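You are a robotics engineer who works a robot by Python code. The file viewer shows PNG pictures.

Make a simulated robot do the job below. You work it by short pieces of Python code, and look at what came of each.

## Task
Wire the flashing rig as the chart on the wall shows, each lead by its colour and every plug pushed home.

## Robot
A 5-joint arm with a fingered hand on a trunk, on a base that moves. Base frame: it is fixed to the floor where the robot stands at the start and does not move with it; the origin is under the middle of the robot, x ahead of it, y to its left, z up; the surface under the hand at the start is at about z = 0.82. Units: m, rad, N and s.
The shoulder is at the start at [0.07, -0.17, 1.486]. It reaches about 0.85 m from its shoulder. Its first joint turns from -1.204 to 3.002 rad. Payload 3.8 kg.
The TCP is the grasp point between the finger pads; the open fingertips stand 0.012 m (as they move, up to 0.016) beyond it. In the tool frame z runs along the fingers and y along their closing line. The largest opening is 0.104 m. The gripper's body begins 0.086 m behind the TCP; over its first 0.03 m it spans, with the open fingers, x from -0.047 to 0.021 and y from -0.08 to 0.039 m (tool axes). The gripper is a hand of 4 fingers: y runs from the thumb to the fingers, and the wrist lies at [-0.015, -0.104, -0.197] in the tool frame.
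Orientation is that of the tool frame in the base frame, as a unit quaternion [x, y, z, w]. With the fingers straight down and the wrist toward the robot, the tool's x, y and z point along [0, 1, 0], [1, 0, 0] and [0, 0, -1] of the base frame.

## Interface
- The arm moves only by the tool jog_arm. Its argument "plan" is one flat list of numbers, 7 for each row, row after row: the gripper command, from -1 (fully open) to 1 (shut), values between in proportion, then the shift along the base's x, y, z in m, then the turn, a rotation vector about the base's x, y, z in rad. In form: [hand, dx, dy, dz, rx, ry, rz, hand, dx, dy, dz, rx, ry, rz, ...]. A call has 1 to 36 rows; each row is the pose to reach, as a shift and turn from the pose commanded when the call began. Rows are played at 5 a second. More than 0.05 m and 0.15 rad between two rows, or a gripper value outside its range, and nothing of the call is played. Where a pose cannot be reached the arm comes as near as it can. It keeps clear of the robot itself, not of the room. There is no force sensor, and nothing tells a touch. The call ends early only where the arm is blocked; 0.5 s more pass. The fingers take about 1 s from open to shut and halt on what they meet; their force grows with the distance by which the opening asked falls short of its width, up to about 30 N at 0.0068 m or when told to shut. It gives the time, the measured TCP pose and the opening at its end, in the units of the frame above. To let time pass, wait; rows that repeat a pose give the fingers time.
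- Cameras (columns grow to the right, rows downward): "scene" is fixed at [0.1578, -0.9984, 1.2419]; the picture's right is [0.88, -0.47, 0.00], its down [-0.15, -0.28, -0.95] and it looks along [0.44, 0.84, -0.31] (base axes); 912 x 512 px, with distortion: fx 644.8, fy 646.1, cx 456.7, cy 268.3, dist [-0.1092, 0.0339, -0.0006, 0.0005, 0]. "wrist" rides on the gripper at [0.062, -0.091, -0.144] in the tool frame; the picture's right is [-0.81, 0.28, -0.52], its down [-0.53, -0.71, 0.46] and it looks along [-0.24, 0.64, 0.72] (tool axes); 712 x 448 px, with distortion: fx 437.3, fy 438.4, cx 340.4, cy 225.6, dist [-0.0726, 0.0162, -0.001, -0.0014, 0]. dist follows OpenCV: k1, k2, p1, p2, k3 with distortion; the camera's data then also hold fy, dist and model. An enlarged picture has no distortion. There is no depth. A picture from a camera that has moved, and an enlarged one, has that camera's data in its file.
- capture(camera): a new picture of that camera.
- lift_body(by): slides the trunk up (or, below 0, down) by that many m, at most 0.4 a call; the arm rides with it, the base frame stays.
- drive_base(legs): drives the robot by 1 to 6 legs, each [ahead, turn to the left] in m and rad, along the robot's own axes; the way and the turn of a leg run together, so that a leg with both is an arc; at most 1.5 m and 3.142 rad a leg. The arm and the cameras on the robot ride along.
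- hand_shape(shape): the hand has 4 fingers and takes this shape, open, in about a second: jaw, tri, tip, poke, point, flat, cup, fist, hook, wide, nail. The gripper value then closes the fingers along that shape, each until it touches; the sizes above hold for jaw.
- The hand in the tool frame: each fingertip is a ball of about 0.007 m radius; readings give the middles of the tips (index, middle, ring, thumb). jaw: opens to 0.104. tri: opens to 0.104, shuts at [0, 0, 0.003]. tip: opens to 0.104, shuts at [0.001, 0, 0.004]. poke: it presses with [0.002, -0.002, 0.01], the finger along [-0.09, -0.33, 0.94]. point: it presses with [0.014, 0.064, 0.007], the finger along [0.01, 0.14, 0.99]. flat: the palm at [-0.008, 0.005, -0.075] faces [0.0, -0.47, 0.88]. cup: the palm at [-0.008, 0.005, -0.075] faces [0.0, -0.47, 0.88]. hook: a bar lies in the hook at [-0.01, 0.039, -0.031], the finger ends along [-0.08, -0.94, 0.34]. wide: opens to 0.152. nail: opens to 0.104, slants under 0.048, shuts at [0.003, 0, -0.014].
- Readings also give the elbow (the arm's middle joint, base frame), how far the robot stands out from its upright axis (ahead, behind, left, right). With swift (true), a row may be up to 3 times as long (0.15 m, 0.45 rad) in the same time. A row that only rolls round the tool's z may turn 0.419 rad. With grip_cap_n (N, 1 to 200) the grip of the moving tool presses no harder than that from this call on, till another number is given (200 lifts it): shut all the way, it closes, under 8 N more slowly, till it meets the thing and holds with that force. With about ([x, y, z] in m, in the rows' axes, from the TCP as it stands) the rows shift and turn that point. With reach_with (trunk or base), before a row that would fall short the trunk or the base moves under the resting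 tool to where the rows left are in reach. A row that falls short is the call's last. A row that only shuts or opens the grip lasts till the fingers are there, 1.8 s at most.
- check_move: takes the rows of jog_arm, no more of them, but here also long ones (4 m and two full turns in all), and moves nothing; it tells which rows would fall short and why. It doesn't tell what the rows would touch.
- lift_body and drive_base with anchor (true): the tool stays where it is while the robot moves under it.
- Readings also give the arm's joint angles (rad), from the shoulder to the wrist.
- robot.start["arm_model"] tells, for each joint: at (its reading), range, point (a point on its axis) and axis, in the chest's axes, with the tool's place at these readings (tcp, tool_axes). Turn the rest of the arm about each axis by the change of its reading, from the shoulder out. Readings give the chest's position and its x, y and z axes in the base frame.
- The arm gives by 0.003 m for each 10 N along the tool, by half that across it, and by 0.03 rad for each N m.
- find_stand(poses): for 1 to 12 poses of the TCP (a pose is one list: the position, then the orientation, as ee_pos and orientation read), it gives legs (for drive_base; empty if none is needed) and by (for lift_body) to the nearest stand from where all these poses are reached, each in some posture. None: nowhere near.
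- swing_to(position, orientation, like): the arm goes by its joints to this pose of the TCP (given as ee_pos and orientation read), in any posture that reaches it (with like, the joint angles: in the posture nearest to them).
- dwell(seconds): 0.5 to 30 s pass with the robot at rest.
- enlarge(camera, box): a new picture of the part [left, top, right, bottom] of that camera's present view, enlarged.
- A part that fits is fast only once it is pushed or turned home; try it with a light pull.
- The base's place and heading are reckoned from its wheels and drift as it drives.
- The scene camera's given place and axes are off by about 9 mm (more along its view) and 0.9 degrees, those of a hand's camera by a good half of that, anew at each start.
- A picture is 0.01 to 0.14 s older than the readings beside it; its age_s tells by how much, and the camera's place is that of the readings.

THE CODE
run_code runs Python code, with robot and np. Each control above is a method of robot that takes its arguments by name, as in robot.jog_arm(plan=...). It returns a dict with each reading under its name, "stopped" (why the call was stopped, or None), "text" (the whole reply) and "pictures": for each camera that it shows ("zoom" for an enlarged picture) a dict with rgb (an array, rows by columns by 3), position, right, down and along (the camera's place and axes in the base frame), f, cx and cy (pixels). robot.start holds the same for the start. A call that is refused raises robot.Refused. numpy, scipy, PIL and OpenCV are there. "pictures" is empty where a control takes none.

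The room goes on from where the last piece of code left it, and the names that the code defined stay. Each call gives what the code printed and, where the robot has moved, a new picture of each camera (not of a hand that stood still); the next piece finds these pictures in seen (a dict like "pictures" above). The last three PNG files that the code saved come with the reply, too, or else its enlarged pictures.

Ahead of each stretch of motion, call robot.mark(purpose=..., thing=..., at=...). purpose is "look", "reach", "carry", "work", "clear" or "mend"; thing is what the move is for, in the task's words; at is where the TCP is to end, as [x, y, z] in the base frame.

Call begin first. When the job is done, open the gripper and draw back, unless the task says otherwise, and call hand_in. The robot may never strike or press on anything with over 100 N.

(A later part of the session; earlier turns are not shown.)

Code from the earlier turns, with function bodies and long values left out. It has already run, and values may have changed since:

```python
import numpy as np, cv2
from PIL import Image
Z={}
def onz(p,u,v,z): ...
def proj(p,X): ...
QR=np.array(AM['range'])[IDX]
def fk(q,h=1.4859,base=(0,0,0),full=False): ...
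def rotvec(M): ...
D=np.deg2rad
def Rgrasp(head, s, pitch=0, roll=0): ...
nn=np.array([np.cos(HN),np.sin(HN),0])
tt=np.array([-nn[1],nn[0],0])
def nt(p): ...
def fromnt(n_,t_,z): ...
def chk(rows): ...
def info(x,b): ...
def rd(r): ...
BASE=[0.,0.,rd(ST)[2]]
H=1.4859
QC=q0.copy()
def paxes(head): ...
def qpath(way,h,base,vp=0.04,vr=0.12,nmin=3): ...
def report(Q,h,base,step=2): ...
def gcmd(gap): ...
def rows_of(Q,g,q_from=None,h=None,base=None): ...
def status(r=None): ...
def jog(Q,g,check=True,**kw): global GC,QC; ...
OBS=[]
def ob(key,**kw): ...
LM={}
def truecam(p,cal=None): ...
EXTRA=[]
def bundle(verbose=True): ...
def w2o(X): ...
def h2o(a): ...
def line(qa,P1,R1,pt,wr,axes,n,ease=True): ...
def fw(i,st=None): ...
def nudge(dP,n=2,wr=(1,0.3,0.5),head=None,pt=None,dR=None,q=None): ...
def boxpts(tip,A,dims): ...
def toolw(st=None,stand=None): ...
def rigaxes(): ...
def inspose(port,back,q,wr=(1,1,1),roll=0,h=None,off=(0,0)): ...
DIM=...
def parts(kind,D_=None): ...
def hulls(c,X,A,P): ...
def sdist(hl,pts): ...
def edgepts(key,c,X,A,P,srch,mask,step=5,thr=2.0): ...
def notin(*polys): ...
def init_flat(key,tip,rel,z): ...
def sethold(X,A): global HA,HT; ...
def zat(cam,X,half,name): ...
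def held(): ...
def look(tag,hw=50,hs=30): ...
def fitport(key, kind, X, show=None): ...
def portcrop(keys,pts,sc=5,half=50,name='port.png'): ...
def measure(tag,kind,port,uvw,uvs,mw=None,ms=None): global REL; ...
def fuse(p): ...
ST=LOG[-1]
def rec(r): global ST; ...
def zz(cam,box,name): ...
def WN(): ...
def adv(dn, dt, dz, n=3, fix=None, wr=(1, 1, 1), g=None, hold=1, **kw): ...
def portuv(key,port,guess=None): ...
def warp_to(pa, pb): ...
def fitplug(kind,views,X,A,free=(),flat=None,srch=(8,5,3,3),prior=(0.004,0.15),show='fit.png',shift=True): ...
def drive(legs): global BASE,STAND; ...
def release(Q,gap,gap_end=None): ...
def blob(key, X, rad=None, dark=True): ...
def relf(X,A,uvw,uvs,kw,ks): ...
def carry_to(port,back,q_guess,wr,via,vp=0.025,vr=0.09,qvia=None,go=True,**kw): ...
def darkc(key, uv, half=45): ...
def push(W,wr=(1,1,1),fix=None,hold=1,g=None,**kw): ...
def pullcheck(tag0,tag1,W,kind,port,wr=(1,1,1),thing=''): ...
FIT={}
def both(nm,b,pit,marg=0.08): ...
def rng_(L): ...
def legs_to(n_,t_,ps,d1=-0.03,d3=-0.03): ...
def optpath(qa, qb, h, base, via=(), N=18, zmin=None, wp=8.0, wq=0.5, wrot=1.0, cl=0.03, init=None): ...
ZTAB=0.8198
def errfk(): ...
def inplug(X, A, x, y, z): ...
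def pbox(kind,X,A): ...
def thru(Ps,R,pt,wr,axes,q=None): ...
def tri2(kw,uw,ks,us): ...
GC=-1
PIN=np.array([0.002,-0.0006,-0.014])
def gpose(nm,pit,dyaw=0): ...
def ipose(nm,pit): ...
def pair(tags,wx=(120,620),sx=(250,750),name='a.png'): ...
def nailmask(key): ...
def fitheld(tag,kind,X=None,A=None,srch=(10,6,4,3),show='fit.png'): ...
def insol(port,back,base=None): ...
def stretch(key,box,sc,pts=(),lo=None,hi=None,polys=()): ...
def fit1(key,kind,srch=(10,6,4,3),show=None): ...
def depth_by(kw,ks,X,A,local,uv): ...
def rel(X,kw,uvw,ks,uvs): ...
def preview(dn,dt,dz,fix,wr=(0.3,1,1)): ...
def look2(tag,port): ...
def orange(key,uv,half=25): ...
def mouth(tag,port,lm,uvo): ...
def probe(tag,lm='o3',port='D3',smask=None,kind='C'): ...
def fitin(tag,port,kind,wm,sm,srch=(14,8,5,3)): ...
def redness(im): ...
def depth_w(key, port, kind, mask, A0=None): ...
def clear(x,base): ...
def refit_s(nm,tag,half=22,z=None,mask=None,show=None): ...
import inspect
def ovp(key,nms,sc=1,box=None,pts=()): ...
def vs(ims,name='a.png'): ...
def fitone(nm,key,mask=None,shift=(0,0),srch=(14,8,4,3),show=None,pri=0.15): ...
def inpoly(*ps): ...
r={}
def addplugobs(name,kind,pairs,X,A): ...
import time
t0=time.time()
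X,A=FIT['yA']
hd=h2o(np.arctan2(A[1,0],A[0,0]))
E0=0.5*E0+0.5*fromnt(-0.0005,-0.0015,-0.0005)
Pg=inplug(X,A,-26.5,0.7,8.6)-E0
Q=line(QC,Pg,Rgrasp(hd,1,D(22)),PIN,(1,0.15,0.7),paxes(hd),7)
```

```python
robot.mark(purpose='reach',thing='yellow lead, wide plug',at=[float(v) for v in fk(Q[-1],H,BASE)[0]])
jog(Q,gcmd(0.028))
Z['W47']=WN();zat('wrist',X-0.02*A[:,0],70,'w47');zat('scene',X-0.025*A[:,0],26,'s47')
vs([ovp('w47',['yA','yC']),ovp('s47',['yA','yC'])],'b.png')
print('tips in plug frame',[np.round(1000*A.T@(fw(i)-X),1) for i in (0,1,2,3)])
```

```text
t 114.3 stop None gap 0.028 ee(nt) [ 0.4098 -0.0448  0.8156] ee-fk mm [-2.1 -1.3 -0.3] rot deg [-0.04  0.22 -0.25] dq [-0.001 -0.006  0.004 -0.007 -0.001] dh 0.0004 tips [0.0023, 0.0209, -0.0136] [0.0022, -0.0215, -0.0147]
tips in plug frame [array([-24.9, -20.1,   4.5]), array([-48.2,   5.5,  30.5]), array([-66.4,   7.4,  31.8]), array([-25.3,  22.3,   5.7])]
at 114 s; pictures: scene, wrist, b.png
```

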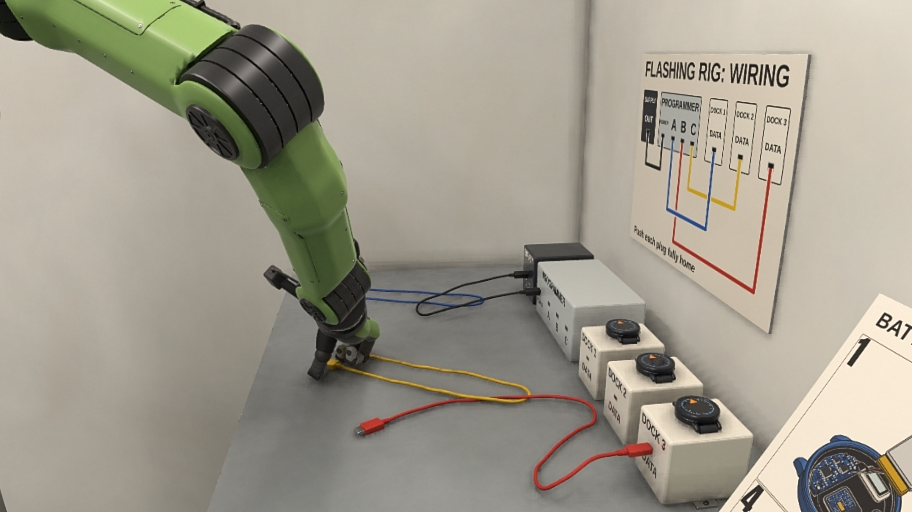

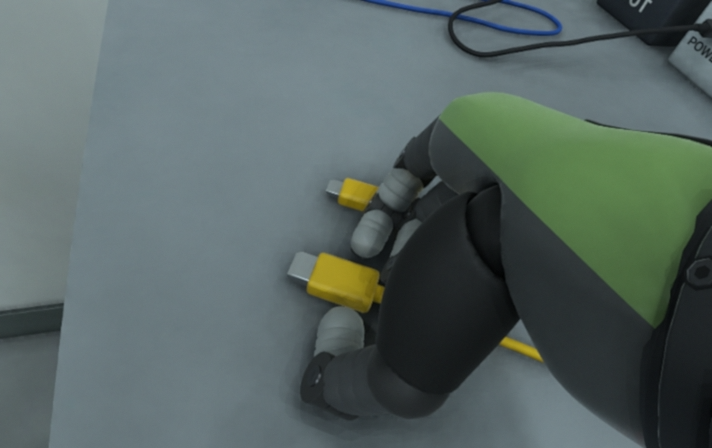

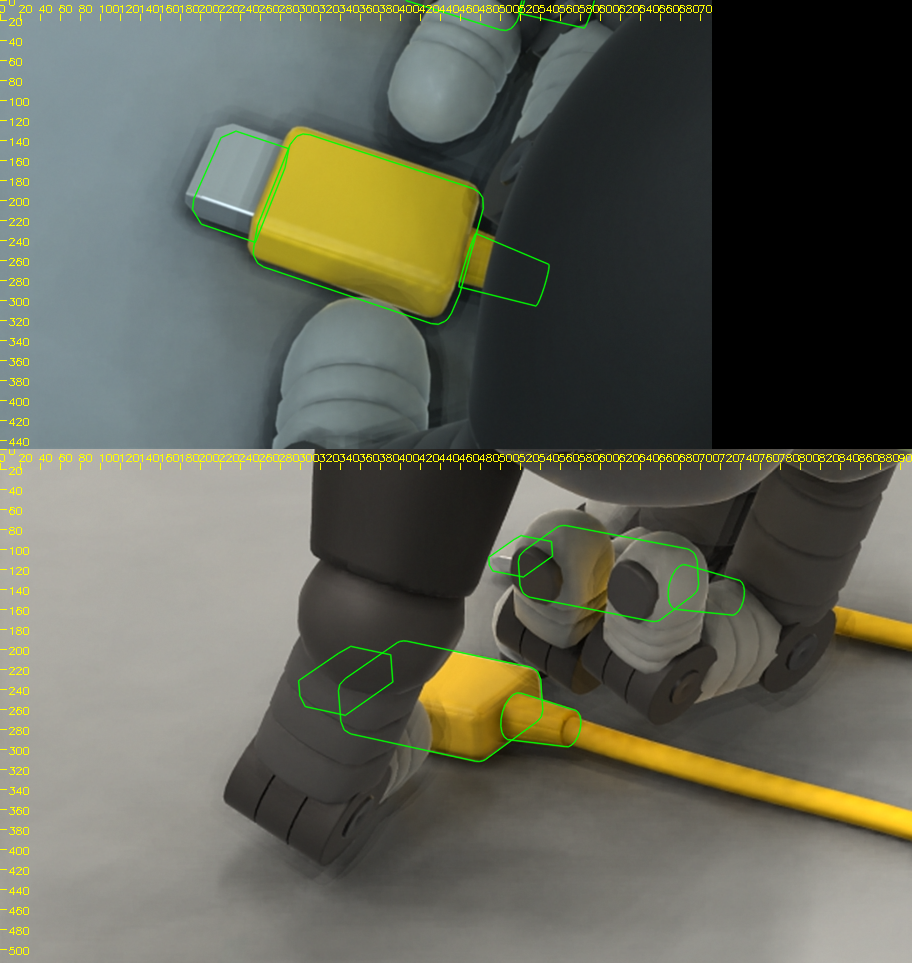

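```python
Ap=paxes(hd)
Q1=nudge(Ap@np.array([-0.0007,-0.0012,-0.002]),1,(1,0.15,0.7),hd)
Q2=nudge(np.array([0,0,0.011]),2,(1,0.15,0.7),hd,q=Q1[-1])
robot.mark(purpose='reach',thing='yellow lead, wide plug',at=[float(v) for v in fk(Q1[-1],H,BASE)[0]])
jog(np.r_[Q1,Q1],[gcmd(0.028),1],grip_cap_n=5)
Z['W48']=WN();zat('wrist',X-0.02*A[:,0],70,'w48');zat('scene',X-0.025*A[:,0],26,'s48')
vs([ovp('w48',['yA']),ovp('s48',['yA'])],'b.png')
print('tips in plug frame',[np.round(1000*A.T@(fw(i)-X),1) for i in (0,3)])
```

```text
end err mm 0.01 rot [-0.18  1.89 -0.2 ] q [-0.91  1.08  1.71  0.    1.53]
end err mm 0.02 rot [ 0.34 -8.34  0.64] q [-0.91  1.1   1.63  0.2   1.63]
t 115.4 stop None gap 0.0143 ee(nt) [ 0.4108 -0.0435  0.8142] ee-fk mm [-2.7 -0.5  0.4] rot deg [-0.26 -0.2  -0.25] dq [-0.002 -0.005  0.008 -0.015 -0.006] dh 0.0005 tips [0.0024, 0.0135, -0.0144] [0.0031, -0.0161, -0.015]
tips in plug frame [array([-24.9, -14.8,   4.2]), array([-24.3,  14.8,   5.1])]
at 115 s; pictures: scene, wrist, b.png
```

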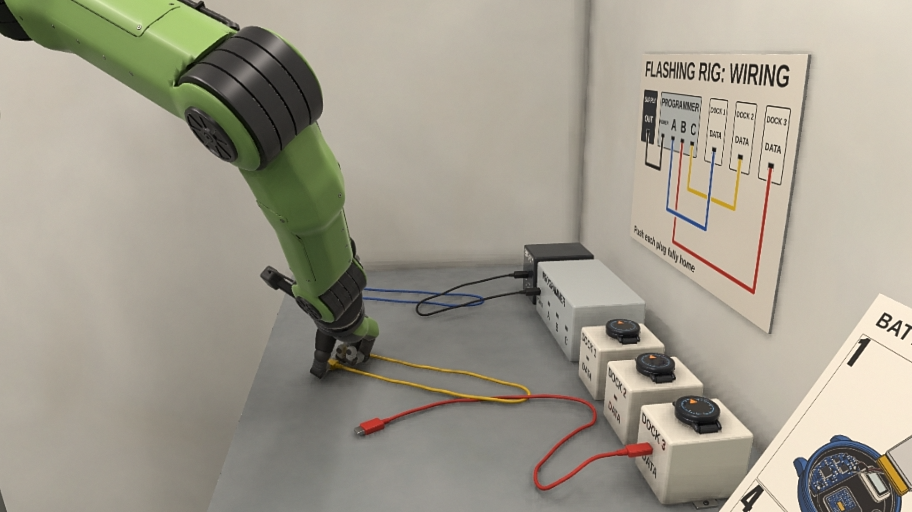

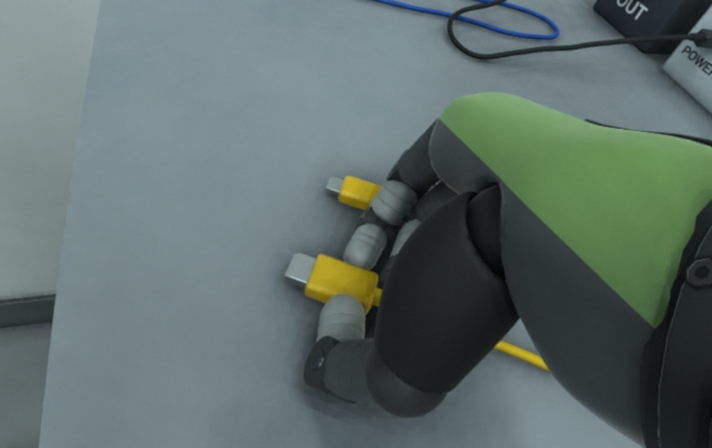

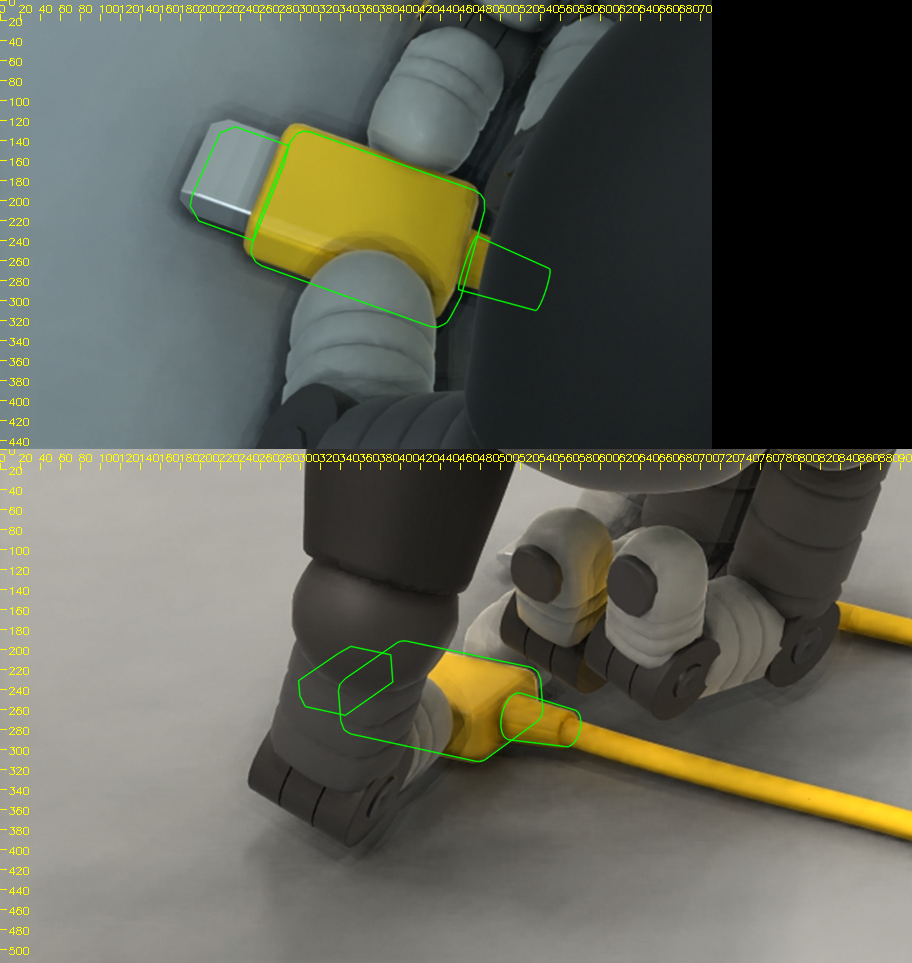

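```python
Xg,Ag,_=fitplug('A',{'w48':nailmask('w48'),'s48':inpoly([450,195,600,330])},X,A,srch=(10,6,4,3),prior=(0.002,0.1),show='fit.png');sethold(Xg,Ag)
robot.mark(purpose='carry',thing='yellow lead, wide plug',at=[float(v) for v in w2o(LM['C'])-0.03*nn])
jog(Q2,1,grip_cap_n=5)
X,A=held()
Z['W49']=WN();zat('wrist',X-0.02*A[:,0],70,'w49');zat('scene',X-0.025*A[:,0],26,'s49')
FIT['hA']=held()
vs([ovp('w49',['hA']),ovp('s49',['hA'])],'b.png')
```

```text
fit A n 155 med|r| 0.71 tip [ 0.3935 -0.0254  0.822 ] head 148.02 pitch -1.68 roll -2.15 ray miss mm 0.08
HT [0.0247 0.0008 0.0015] axis [0.919  0.0105 0.394 ]
t 116.3 stop None gap 0.0133 ee(nt) [ 0.411  -0.0443  0.8246] ee-fk mm [-0.7 -2.2 -0.8] rot deg [-0.25 -0.26 -0.29] dq [-0.003 -0.004  0.001 -0.009 -0.003] dh 0.0004 tips [0.0027, 0.0129, -0.0129] [0.0028, -0.0151, -0.0155]
at 116 s; pictures: scene, wrist, fit.png, b.png
```

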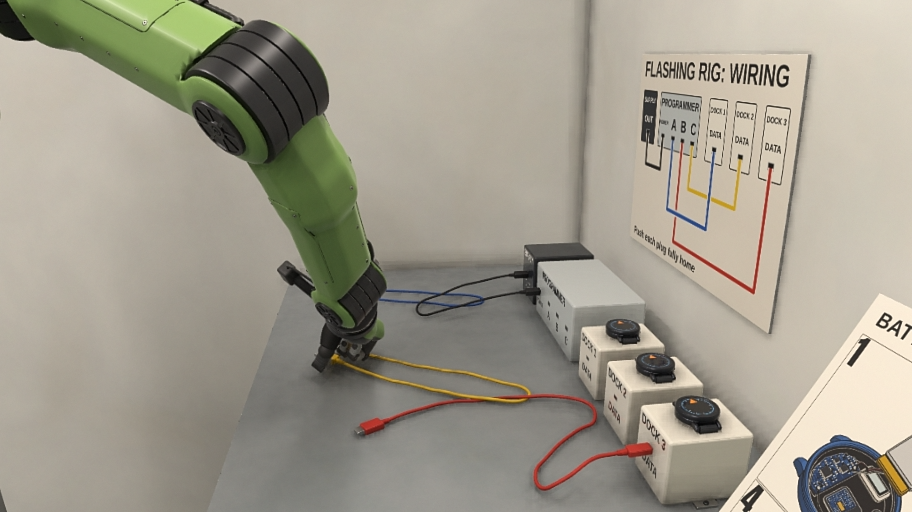

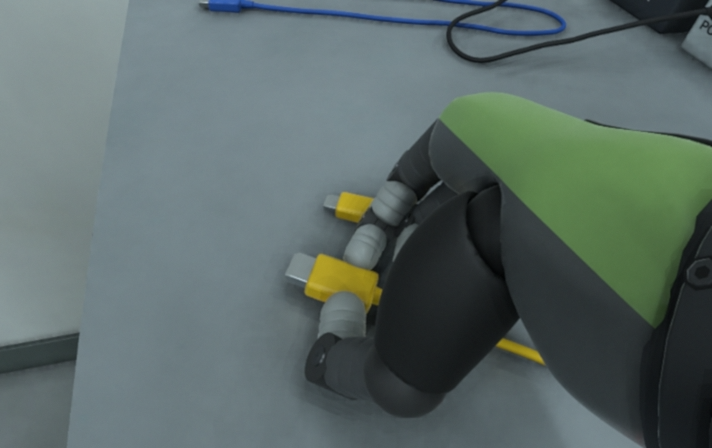

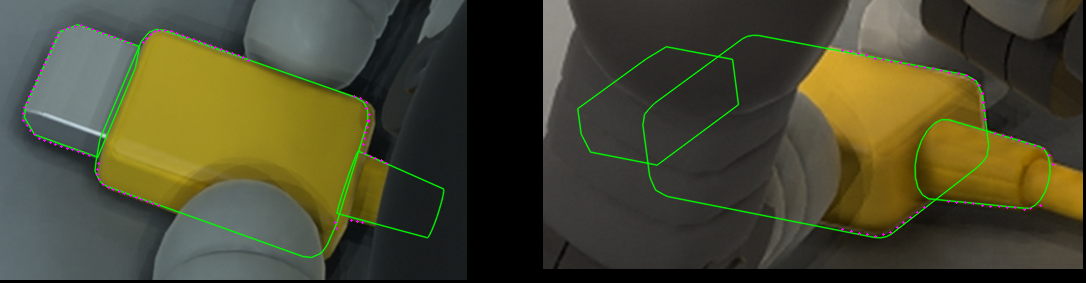

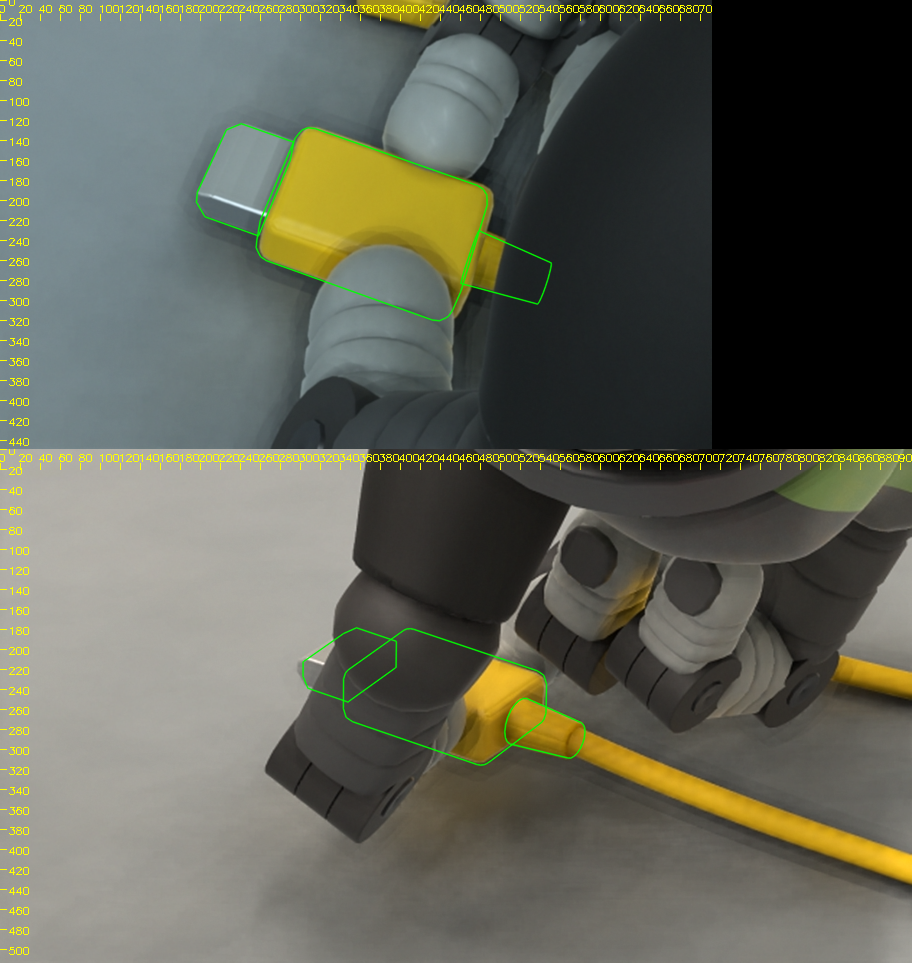

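```python
Xg,Ag,_=fitplug('A',{'w48':nailmask('w48')},*FIT['yA'],flat=ZTAB+0.0045,srch=(10,6,4,3),prior=(0.002,0.1),show='fit.png')
pw,Rw=toolw(Z['w48']['st']);HT=Rw.T@(Xg-pw);HA=Rw.T@Ag;print(HT,HA[:,0],HA[:,1])
for back in (0.014,0,-0.004,-0.009):
    print(back,[info(x,BASE) for x in insol('C',back)])
x=[x for x in insol('C',-0.003) if x[2]<1.2][0];hI=x[5]
qi,e,er=inspose('C',0.016,x[:5],(0.3,1,1),h=hI);print(qi,e,er,hI,H)
pa,pb=fk(QC,H,BASE)[0],fk(qi,H,BASE)[0]
way=optpath(QC,qi,H,BASE,via=[(0.5,(pa+pb)/2+fromnt(-0.01,-0.02,0.015),10.)],zmin=lambda p:min(0.87,pa[2]+0.7*np.linalg.norm((p-pa)[:2])))
Q=qpath(way,H,BASE,vp=0.025,vr=0.10);report(Q,H,BASE,2);print(chk(rows_of(Q,1)))
```

```text
fit A n 93 med|r| 0.38 tip [ 0.393  -0.0268  0.8243] head 149.15 pitch -0.01 roll -0.01 ray miss mm 0.00
[ 0.0253 -0.0007 -0.0008] [ 0.9302 -0.0093  0.367 ] [-0.0091 -1.     -0.0022]
0.014 ['q=[ 0.49  0.81  0.61 -1.53  2.46] h=1.31 sv=0.078 dn=-1.5 dt=-1.3 dz=0.8 cl=0.05']
0 ['q=[ 0.53  0.84  0.62 -1.57  2.42] h=1.29 sv=0.082 dn=-1.6 dt=-1.3 dz=0.7 cl=0.04']
-0.004 ['q=[ 0.54  0.85  0.63 -1.58  2.4 ] h=1.28 sv=0.084 dn=-1.6 dt=-1.3 dz=0.7 cl=0.03']
-0.009 ['q=[ 0.55  0.87  0.63 -1.6   2.38] h=1.27 sv=0.086 dn=-1.6 dt=-1.3 dz=0.6 cl=0.03']
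[ 0.4531  0.8369  0.7553 -1.6852  2.439 ] 7.0373565207522444e-06 [-3.0155 -0.0066 -0.0966] 1.2798230038615634 1.3352102581711205
0 [-0.92  1.13  1.62  0.22  1.68] [ 0.417 -0.041  0.829] cl 0.039 xhead 148 z [-0.46  0.25 -0.86]
2 [-0.95  1.26  1.55  0.31  1.94] [ 0.444 -0.038  0.849] cl 0.052 xhead 140 z [-0.55  0.24 -0.8 ]
4 [-0.98  1.38  1.46  0.4   2.23] [ 0.478 -0.035  0.869] cl 0.065 xhead 127 z [-0.62  0.24 -0.75]
6 [-1.    1.43  1.39  0.39  2.45] [ 0.513 -0.037  0.874] cl 0.068 xhead 113 z [-0.62  0.29 -0.73]
8 [-1.01  1.45  1.37  0.31  2.62] [ 0.546 -0.038  0.873] cl 0.068 xhead 102 z [-0.56  0.36 -0.75]
10 [-1.    1.45  1.37  0.15  2.75] [ 0.578 -0.036  0.87 ] cl 0.069 xhead 93 z [-0.45  0.44 -0.78]
12 [-0.95  1.41  1.41 -0.05  2.81] [ 0.605 -0.03   0.869] cl 0.072 xhead 86 z [-0.29  0.51 -0.81]
14 [-0.87  1.35  1.47 -0.28  2.82] [ 0.625 -0.028  0.87 ] cl 0.074 xhead 80 z [-0.12  0.56 -0.82]
16 [-0.77  1.25  1.51 -0.52  2.78] [ 0.641 -0.028  0.87 ] cl 0.075 xhead 74 z [ 0.05  0.58 -0.82]
18 [-0.64  1.15  1.53 -0.75  2.72] [ 0.656 -0.03   0.872] cl 0.076 xhead 67 z [ 0.22  0.55 -0.81]
20 [-0.49  1.05  1.51 -0.97  2.66] [ 0.669 -0.033  0.874] cl 0.079 xhead 58 z [ 0.35  0.48 -0.8 ]
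22 [-0.34  0.97  1.47 -1.17  2.6 ] [ 0.681 -0.035  0.878] cl 0.084 xhead 49 z [ 0.45  0.38 -0.81]
24 [-0.17  0.91  1.38 -1.35  2.54] [ 0.692 -0.038  0.883] cl 0.082 xhead 38 z [ 0.5   0.26 -0.83]
26 [-0.    0.87  1.25 -1.5   2.5 ] [ 0.701 -0.042  0.889] cl 0.079 xhead 28 z [ 0.5   0.15 -0.85]
28 [ 0.17  0.84  1.09 -1.6   2.47] [ 0.708 -0.048  0.896] cl 0.077 xhead 17 z [ 0.47  0.04 -0.88]
30 [ 0.36  0.84  0.87 -1.67  2.45] [ 0.716 -0.054  0.907] cl 0.076 xhead 6 z [ 0.41 -0.03 -0.91]
32 [ 0.45  0.84  0.76 -1.69  2.44] [ 0.717 -0.057  0.911] cl 0.077 xhead 1 z [ 0.37 -0.05 -0.93]
every row is in reach
at 116 s; pictures: scene, wrist, fit.png
```

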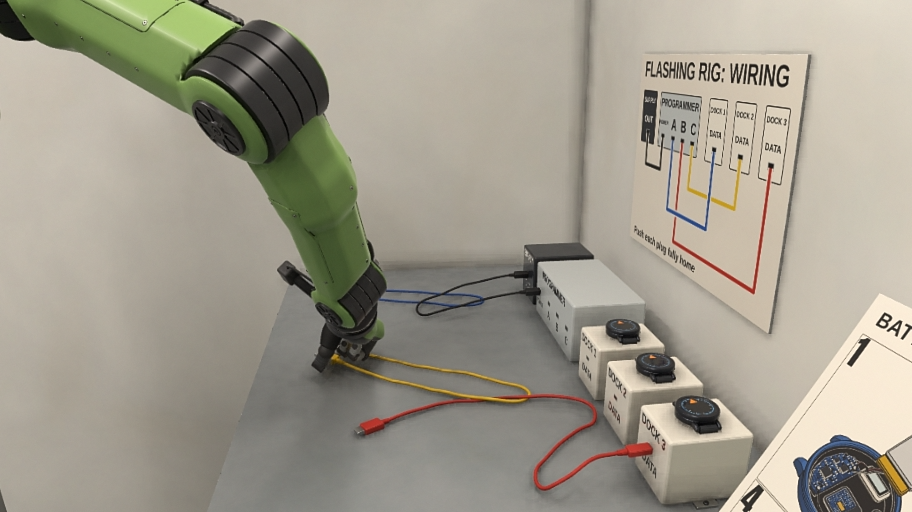

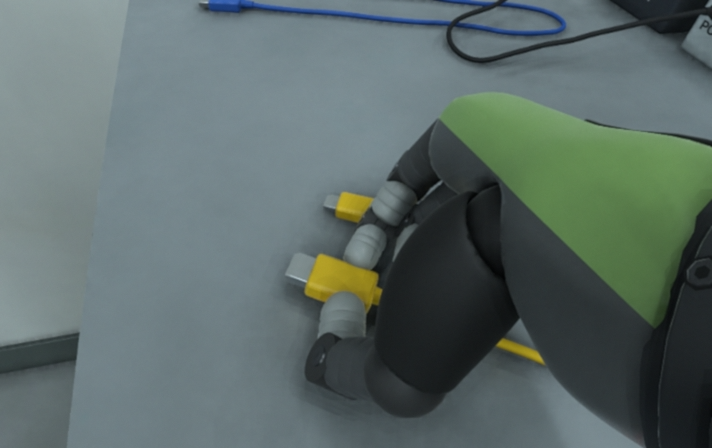

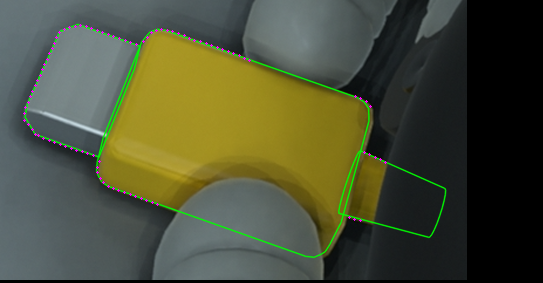

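```python
way=optpath(QC,qi,H,BASE,via=[(0.5,(pa+pb)/2+fromnt(0.0,-0.005,0.025),10.)],zmin=lambda p:min(0.885,pa[2]+0.9*np.linalg.norm((p-pa)[:2])))
Q=qpath(way,H,BASE,vp=0.025,vr=0.10);report(Q,H,BASE,4)
jog(Q,1,grip_cap_n=12)
X,A=held();FIT['hA']=held()
Z['W50']=WN();zat('wrist',X-0.015*A[:,0],70,'w50');zat('scene',X-0.015*A[:,0],26,'s50')
vs([ovp('w50',['hA']),ovp('s50',['hA'])],'b.png')
```

```text
0 [-0.92  1.13  1.62  0.23  1.68] [ 0.416 -0.041  0.83 ] cl 0.039 xhead 148 z [-0.46  0.25 -0.85]
4 [-0.97  1.37  1.44  0.48  2.23] [ 0.469 -0.033  0.878] cl 0.069 xhead 128 z [-0.66  0.25 -0.7 ]
8 [-0.97  1.44  1.31  0.41  2.63] [ 0.551 -0.029  0.887] cl 0.078 xhead 102 z [-0.59  0.39 -0.71]
12 [-0.91  1.42  1.36  0.03  2.81] [ 0.617 -0.016  0.885] cl 0.071 xhead 87 z [-0.31  0.54 -0.78]
16 [-0.74  1.28  1.47 -0.45  2.8 ] [ 0.656 -0.013  0.885] cl 0.068 xhead 75 z [ 0.05  0.61 -0.79]
20 [-0.47  1.07  1.49 -0.93  2.67] [ 0.682 -0.021  0.886] cl 0.073 xhead 59 z [ 0.36  0.51 -0.78]
24 [-0.16  0.92  1.37 -1.33  2.55] [ 0.7   -0.03   0.891] cl 0.077 xhead 39 z [ 0.51  0.29 -0.81]
28 [ 0.18  0.85  1.08 -1.59  2.47] [ 0.712 -0.044  0.899] cl 0.076 xhead 17 z [ 0.48  0.05 -0.88]
32 [ 0.45  0.84  0.76 -1.69  2.44] [ 0.717 -0.057  0.911] cl 0.077 xhead 1 z [ 0.37 -0.05 -0.93]
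t 119.1 stop None gap 0.011 ee(nt) [ 0.6117 -0.0208  0.8841] ee-fk mm [-105.1   36.6  -26.7] rot deg [27.27  7.9  97.52] dq [-1.376  0.589  0.589  1.776  0.362] dh 0.0005 tips [0.0027, 0.0129, -0.0129] [0.0028, -0.0151, -0.0155]
at 119 s; pictures: scene, wrist, b.png
```

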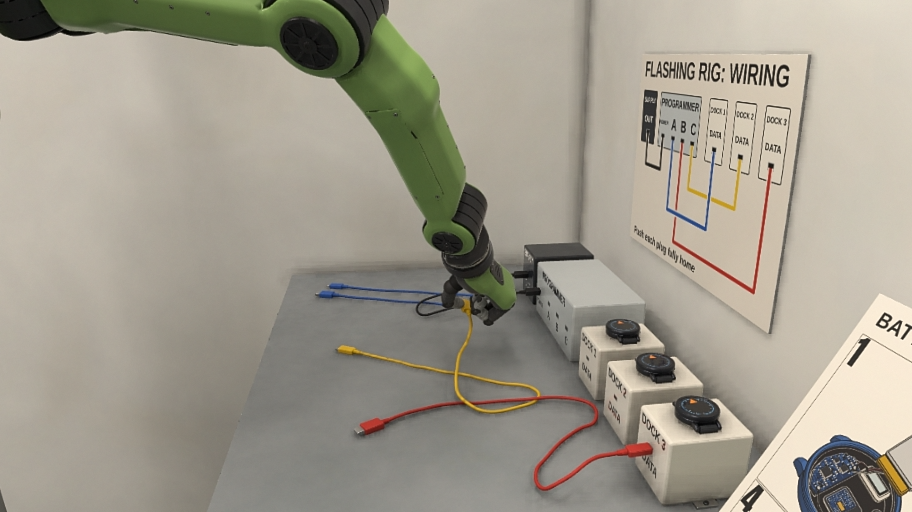

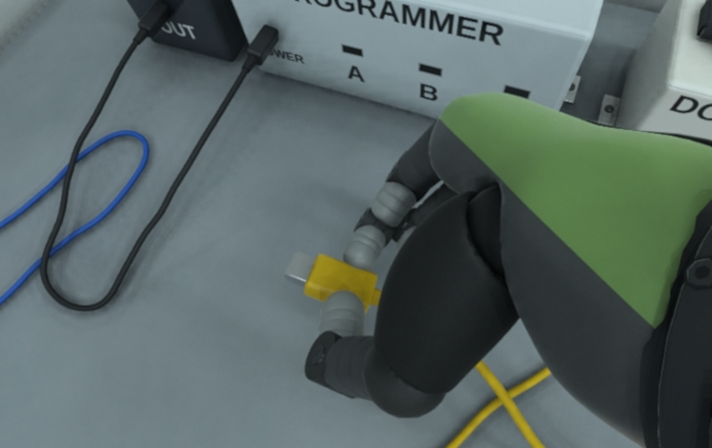

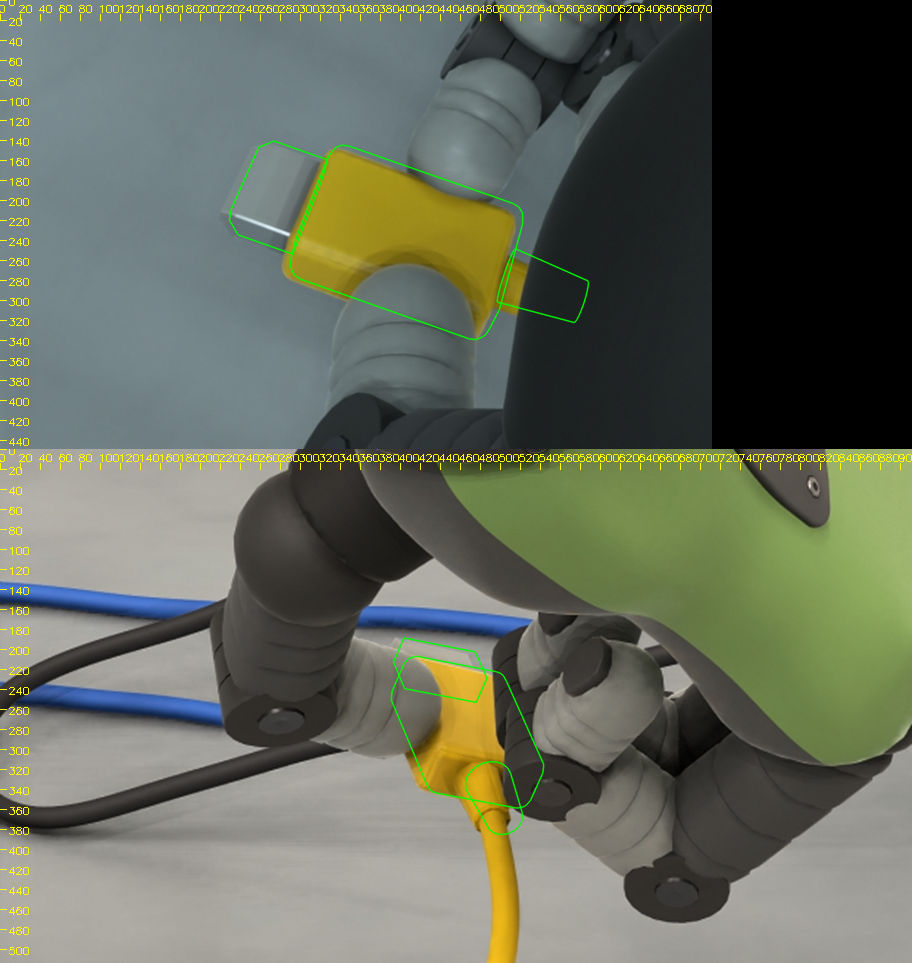

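```python
print(ST['text']);print({k:v for k,v in ST.items() if k!='text'})
print(np.round(Q[9:15],3))
```

```text
t: 119.1
ee_pos: [0.5632, -0.2396, 0.8841]
orientation: [0.754, 0.565, 0.137, -0.307]
finger_gap: 0.011
shape: nail
fingertips: [[0.0027, 0.0129, -0.0129], [-0.0089, -0.003, -0.0573], [-0.0256, -0.0039, -0.0645], [0.0028, -0.0151, -0.0155]]
joint angles: [-0.923, 1.426, 0.0, 1.344, 0.0, 0.091, 2.801]
elbow: [0.3241, -0.4208, 1.2814]
out of reach, approached as far as the arm can: row 13 (row 13: the arm can't take that pose from this posture; short by 0.009 m and 0.052 rad)
joints allow a turn about the tool's z of: [0.0, 0.0]
trunk travel left (down, up): [-0.789, 0.151]
robot x, y, heading: [-0.1143, -0.1621, 0.938]
stands out: [0.356, 0.272, 0.309, 0.672]
chest position: [-0.1121, -0.1626, 1.3357]
chest axes: [[0.5903, 0.8072, -0.0001], [-0.8072, 0.5903, 0.0003], [0.0003, -0.0001, 1.0]]
{'stopped': None, 't': 119.1, 'ee_pos': array([ 0.5627, -0.2387,  0.8841]), 'orientation': array([ 0.7538,  0.5645,  0.1377, -0.3068]), 'finger_gap': 0.011, 'shape': 'nail', 'fingertips': [[0.0027, 0.0129, -0.0129], [-0.0089, -0.003, -0.0573], [-0.0256, -0.0039, -0.0645], [0.0028, -0.0151, -0.0155]], 'joint angles': [-0.923, 1.426, 0.0, 1.344, 0.0, 0.091, 2.801], 'elbow': [0.3241, -0.4208, 1.2814], 'out of reach, approached as far as the arm can': "row 13 (row 13: the arm can't take that pose from this posture; short by 0.009 m and 0.052 rad)", "joints allow a turn about the tool's z of": [0.0, 0.0], 'trunk travel left (down, up)': [-0.789, 0.151], 'robot x, y, heading': [-0.1143, -0.1621, 0.938], 'stands out': [0.356, 0.272, 0.309, 0.672], 'chest position': [-0.1121, -0.1626, 1.3357], 'chest axes': [[0.5903, 0.8072, -0.0001], [-0.8072, 0.5903, 0.0003], [0.0003, -0.0001,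 1.0]], 'raw': ([0.5632, -0.2396, 0.8841], [0.754, 0.565, 0.137, -0.307])}
[[-0.965  1.446  1.312  0.338  2.694]
 [-0.952  1.444  1.315  0.25   2.747]
 [-0.933  1.436  1.334  0.147  2.788]
 [-0.907  1.421  1.358  0.032  2.812]
 [-0.877  1.396  1.388 -0.087  2.827]
 [-0.84   1.364  1.417 -0.209  2.828]]
at 119 s; pictures: none, as the robot has not moved
```

```python
Qold=Q.copy()
QC=np.array([-0.92,1.429,1.345,0.093,2.801]);status()
QR0=QR.copy();QR[4]=[-2.8,2.8]
def jog(Q,g,check=True,**kw):
    global QC,GC
    rows=rows_of(Q,g)
    if check:
        c=chk(rows)
        if 'every row' not in c: print('CHECK',c);raise RuntimeError('not in reach')
    r=rec(robot.jog_arm(plan=[float(v) for row in rows for v in row],**kw))
    QC=np.array(Q[-1]);GC=float(rows[-1][0]);status(r)
    if r['stopped'] or 'out of reach' in r['text']: print(r['text']);raise RuntimeError('stopped')
    return r
# register the stand on the three sockets seen now
for p_ in 'ABC': print(p_,portuv('W50',p_))
zat('wrist',LM['B'],75,'w50p')
uv={p_:darkc('w50p',portuv('w50p',p_)) for p_ in 'ABC'}
for p_ in 'ABC': print(p_,portuv('w50p',p_),uv[p_])
Image.fromarray(stretch('w50p',np.array([0,0,712,448]),1,pts=[portuv('w50p',p_) for p_ in 'ABC'])).save('a.png')
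pa=fk(QC,H,BASE)[0]
way=optpath(QC,qi,H,BASE,zmin=lambda p:0.884)
Q=qpath(way,H,BASE,vp=0.025,vr=0.10);report(Q,H,BASE,2);print(chk(rows_of(Q,1)))
```

```text
t 119.1 stop None gap 0.011 ee(nt) [ 0.6109 -0.0201  0.8841] ee-fk mm [ 0.7 -3.  -0.6] rot deg [-0.3   0.02 -0.36] dq [-0.003 -0.003 -0.001 -0.002  0.   ] dh 0.0005 tips [0.0027, 0.0129, -0.0129] [0.0028, -0.0151, -0.0155]
A [351.8413  52.1535]
B [429.4073  71.2164]
C [515.5616  93.106 ]
w50p blob px 1169 extent 58 33
w50p blob px 1392 extent 65 35
w50p blob px 1627 extent 77 36
A [124.5193 165.4471] [125.7759 160.592 ]
B [348.8098 219.8283] [351.4404 215.3966]
C [601.4982 280.4582] [604.8353 276.8052]
0 [-0.89  1.4   1.34  0.07  2.77] [ 0.616 -0.016  0.884] cl 0.071 xhead 89 z [-0.33  0.54 -0.77]
2 [-0.78  1.31  1.33 -0.08  2.69] [ 0.644 -0.012  0.884] cl 0.056 xhead 87 z [-0.18  0.6  -0.78]
4 [-0.66  1.22  1.33 -0.26  2.67] [ 0.674 -0.011  0.884] cl 0.044 xhead 80 z [-0.    0.64 -0.77]
6 [-0.54  1.14  1.32 -0.46  2.65] [ 0.698 -0.012  0.884] cl 0.037 xhead 72 z [ 0.16  0.64 -0.75]
8 [-0.41  1.06  1.3  -0.67  2.61] [ 0.717 -0.013  0.884] cl 0.033 xhead 63 z [ 0.31  0.59 -0.75]
10 [-0.26  0.99  1.26 -0.87  2.57] [ 0.731 -0.016  0.884] cl 0.032 xhead 52 z [ 0.43  0.5  -0.75]
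12 [-0.1   0.93  1.18 -1.06  2.52] [ 0.741 -0.019  0.885] cl 0.033 xhead 41 z [ 0.5   0.4  -0.77]
14 [ 0.06  0.88  1.08 -1.22  2.49] [ 0.745 -0.025  0.886] cl 0.036 xhead 30 z [ 0.52  0.28 -0.8 ]
16 [ 0.2   0.86  0.98 -1.39  2.46] [ 0.742 -0.034  0.891] cl 0.045 xhead 19 z [ 0.51  0.16 -0.85]
18 [ 0.33  0.84  0.87 -1.54  2.45] [ 0.732 -0.045  0.9  ] cl 0.059 xhead 10 z [ 0.45  0.05 -0.89]
20 [ 0.43  0.84  0.78 -1.66  2.44] [ 0.72  -0.055  0.909] cl 0.074 xhead 2 z [ 0.38 -0.04 -0.92]
21 [ 0.45  0.84  0.76 -1.69  2.44] [ 0.717 -0.057  0.911] cl 0.077 xhead 1 z [ 0.37 -0.05 -0.93]
every row is in reach
at 119 s; pictures: scene, wrist, a.png
```

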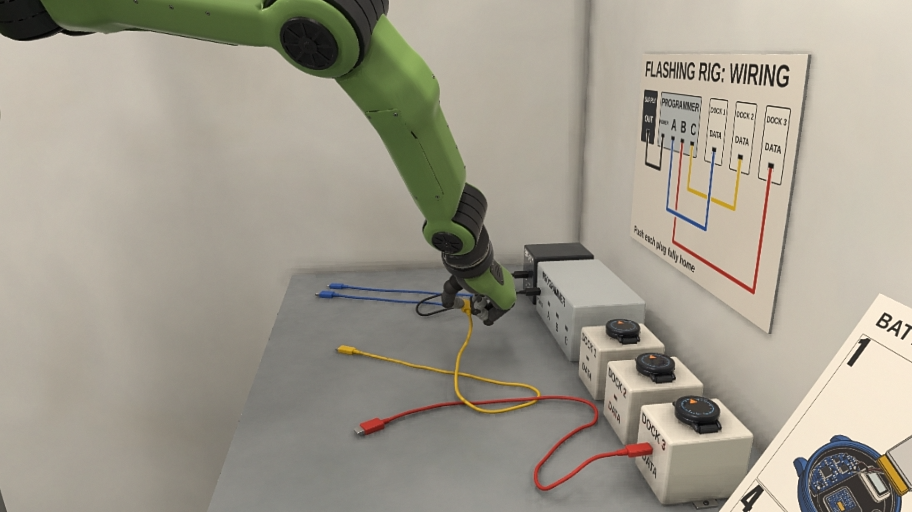

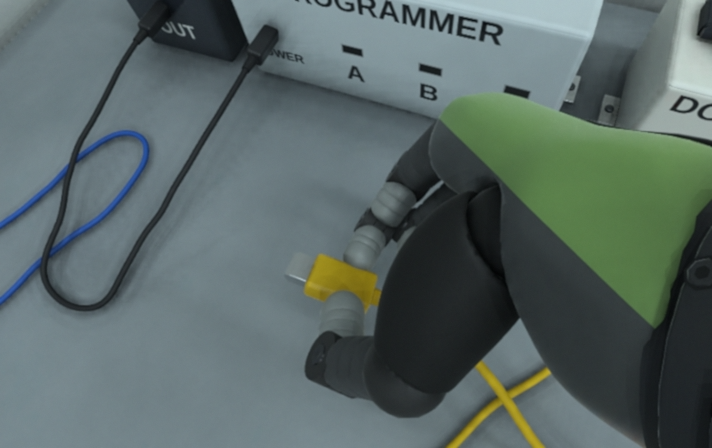

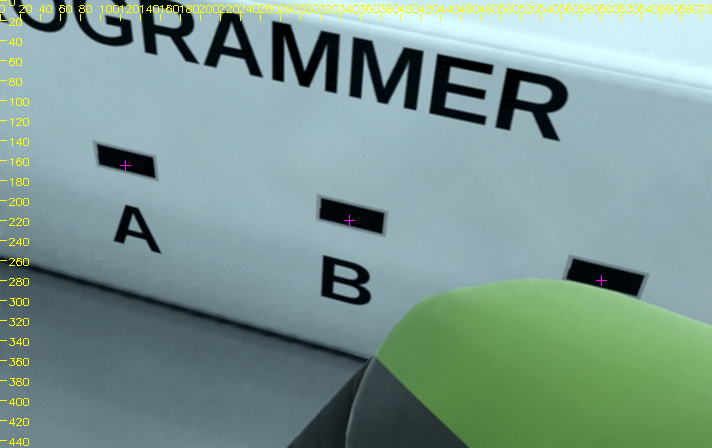

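```python
src=inspect.getsource(optpath).replace("init=None):","init=None,xpen=None):").replace("        return np.r_[q*wq","        if xpen is not None: pen=pen+list(xpen(p,R))\n        return np.r_[q*wq")
exec(src);OPTSRC=src
ob('w50p',A=(*uv['A'],1.0),B=(*uv['B'],1.0));bundle()
x=[x for x in insol('C',-0.003) if x[2]<1.2][0];hI=x[5]
qi,e,er=inspose('C',0.016,x[:5],(0.3,1,1),h=hI);print(qi,e,er,hI,H)
pb=fk(qi,H,BASE)[0];nb=pb@nn
way=optpath(QC,qi,H,BASE,zmin=lambda p:0.884,xpen=lambda p,R:[60*max(0,p@nn-nb+0.002-0.02*(R[:,0]@nn-0.93))])
Q=qpath(way,H,BASE,vp=0.025,vr=0.10);report(Q,H,BASE,2);print(chk(rows_of(Q,1)))
print([round((fk(q,H,BASE)[0]+fk(q,H,BASE)[1]@HT)@nn,3) for q in Q])
```

```text
cost 52.79297493962376 w [ 0.0009  0.0029 -0.0028 -0.0086 -0.0004 -0.0062] s [-0.0043  0.0068 -0.0156  0.0038 -0.0016  0.0051] stands {0: array([0., 0., 0.]), 1: array([ 0.0011, -0.0005,  0.0106]), 2: array([0.0015, 0.0034, 0.004 ]), 3: array([ 0.0036,  0.0011, -0.0028]), 4: array([0.0026, 0.0027, 0.0043])}
  big w3_k f0 [-5.5592 -0.3794]
  big W17 B [ 1.2671 -2.9907]
[ 0.4543  0.8383  0.7551 -1.686   2.4373] 7.079622613874064e-06 [-3.0274 -0.0058 -0.0975] 1.2789667861815213 1.3352102581711205
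0 [-0.9   1.41  1.35  0.06  2.77] [ 0.614 -0.015  0.884] cl 0.072 xhead 89 z [-0.33  0.53 -0.78]
2 [-0.81  1.35  1.4  -0.15  2.69] [ 0.635 -0.008  0.884] cl 0.067 xhead 89 z [-0.17  0.56 -0.81]
4 [-0.72  1.27  1.45 -0.41  2.66] [ 0.652 -0.007  0.884] cl 0.067 xhead 83 z [ 0.01  0.57 -0.82]
6 [-0.61  1.18  1.49 -0.65  2.61] [ 0.665 -0.01   0.884] cl 0.070 xhead 76 z [ 0.17  0.55 -0.82]
8 [-0.49  1.08  1.5  -0.88  2.57] [ 0.676 -0.015  0.884] cl 0.074 xhead 67 z [ 0.31  0.49 -0.81]
10 [-0.35  1.    1.47 -1.09  2.52] [ 0.685 -0.02   0.886] cl 0.077 xhead 57 z [ 0.41  0.41 -0.82]
12 [-0.2   0.94  1.4  -1.28  2.49] [ 0.694 -0.026  0.888] cl 0.078 xhead 46 z [ 0.47  0.3  -0.83]
14 [-0.05  0.89  1.3  -1.44  2.46] [ 0.701 -0.033  0.892] cl 0.078 xhead 34 z [ 0.49  0.19 -0.85]
16 [ 0.11  0.86  1.16 -1.56  2.44] [ 0.708 -0.04   0.897] cl 0.077 xhead 23 z [ 0.48  0.09 -0.87]
18 [ 0.27  0.84  0.98 -1.65  2.44] [ 0.713 -0.048  0.904] cl 0.076 xhead 12 z [ 0.43  0.   -0.9 ]
20 [ 0.42  0.84  0.8  -1.68  2.44] [ 0.717 -0.056  0.91 ] cl 0.077 xhead 2 z [ 0.38 -0.05 -0.92]
21 [ 0.45  0.84  0.76 -1.69  2.44] [ 0.717 -0.058  0.912] cl 0.077 xhead 1 z [ 0.37 -0.05 -0.93]
every row is in reach
[np.float64(0.614), np.float64(0.622), np.float64(0.635), np.float64(0.645), np.float64(0.654), np.float64(0.662), np.float64(0.669), np.float64(0.676), np.float64(0.683), np.float64(0.69), np.float64(0.696), np.float64(0.702), np.float64(0.708), np.float64(0.713), np.float64(0.718), np.float64(0.723), np.float64(0.727), np.float64(0.731), np.float64(0.735), np.float64(0.738), np.float64(0.74), np.float64(0.741)]
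at 119 s; pictures: scene, wrist
```

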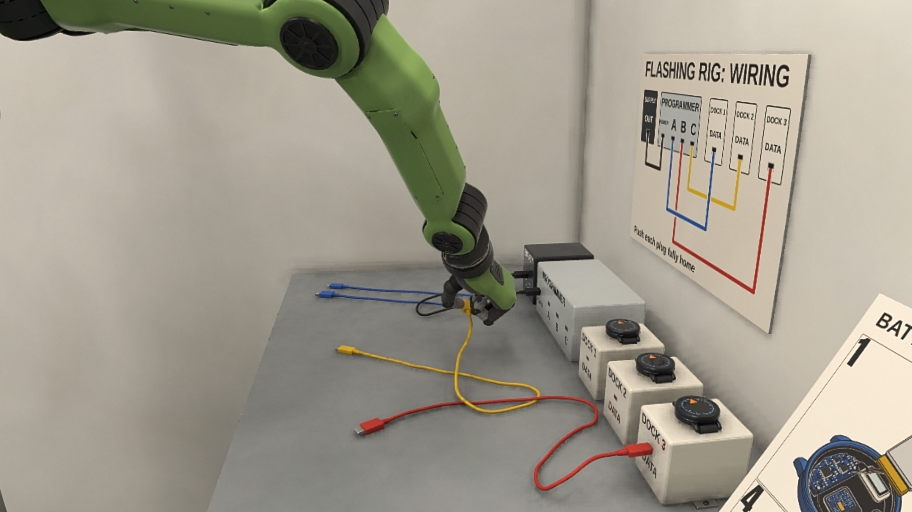

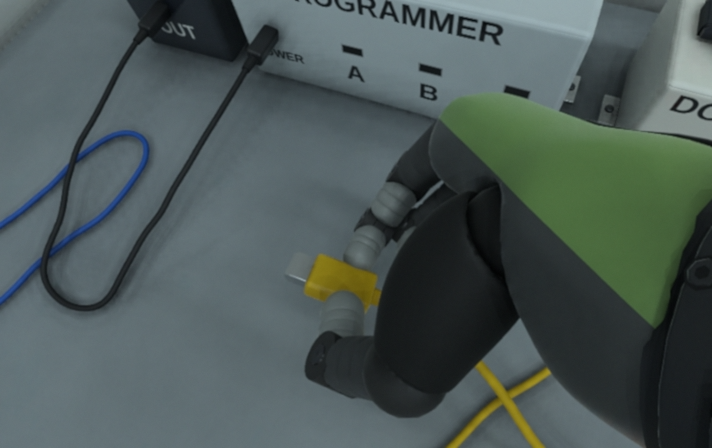

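```python
robot.mark(purpose='carry',thing='yellow lead, wide plug',at=[float(v) for v in fk(qi,hI,BASE)[0]])
jog(Q,1,grip_cap_n=12)
Z['W51']=WN();X,A=held();FIT['hA']=held()
zat('wrist',X-0.015*A[:,0],70,'w51');zat('scene',X-0.015*A[:,0],26,'s51')
vs([ovp('w51',['hA'],pts=[LM['C']]),ovp('s51',['hA'])],'b.png')
```

```text
t 124.1 stop None gap 0.0117 ee(nt) [ 0.7162 -0.0615  0.9115] ee-fk mm [-1.1 -3.9 -0.2] rot deg [-0.26  0.15 -0.66] dq [ 0.002  0.002 -0.006 -0.005  0.005] dh -0.0006 tips [0.0039, 0.0118, -0.0138] [0.0028, -0.0151, -0.0155]
at 124 s; pictures: scene, wrist, b.png
```

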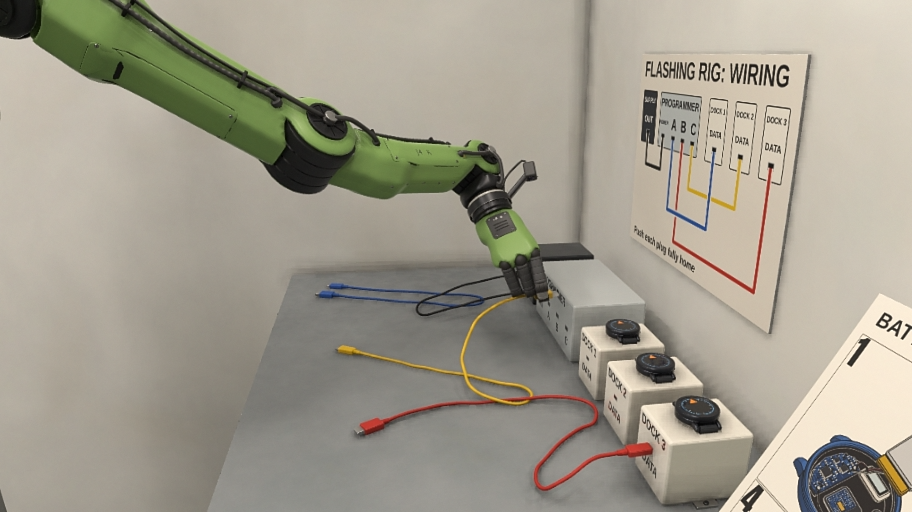

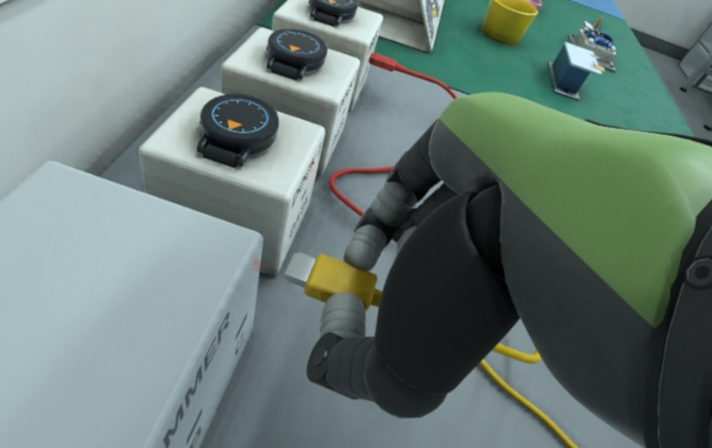

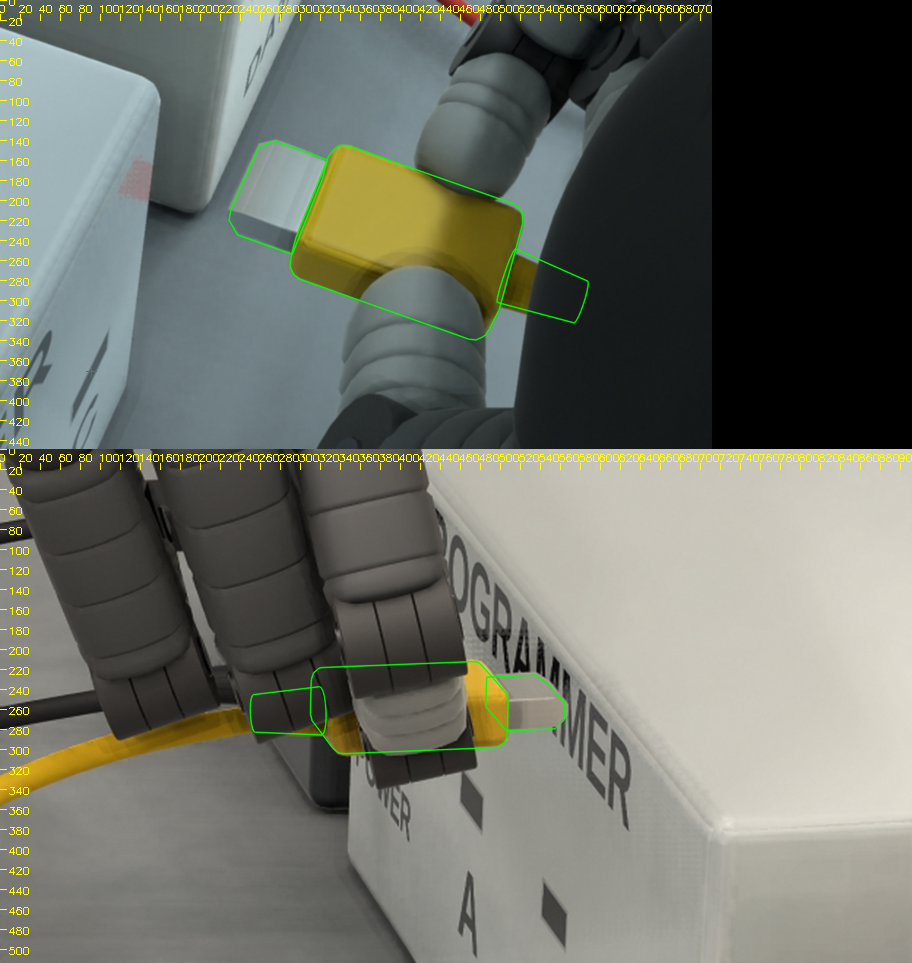

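```python
zat('wrist',LM['C'],30,'w51c');zat('scene',LM['C']+0.025*tt,14,'s51c')
o1=onz(truecam(Z['W51']),*orange('W51',(235,124),14),0.9095+0.0);o2=onz(truecam(Z['W51']),*orange('W51',(295,48),12),0.9095)
print(nt(o1),nt(o2),nt(LM['o3']))
for nm,Xo in (('o1',o1),('o2',o2)):
    zat('scene',Xo,14,'s51'+nm)
Image.fromarray(np.vstack([np.hstack([stretch('w51c',np.array([156,24,556,424]),1,pts=[portuv('w51c','C')]),stretch('s51c',np.array([256,56,756,456]),1,pts=[portuv('s51c',p_) for p_ in 'BC'])]),np.hstack([Z['s51o1']['rgb'][56:456,230:680],Z['s51o2']['rgb'][56:456,230:680]])])).save('a.png')
print(portuv('w51c','C'),[portuv('s51c',p_) for p_ in 'BC'])
```

```text
[ 0.8043 -0.1395  0.9095] [ 0.8047 -0.2446  0.9095] [ 0.8053 -0.35    0.9096]
[358.538  222.1489] [array([389.177 , 169.2226]), array([521.1563, 351.8929])]
at 124 s; pictures: a.png
```

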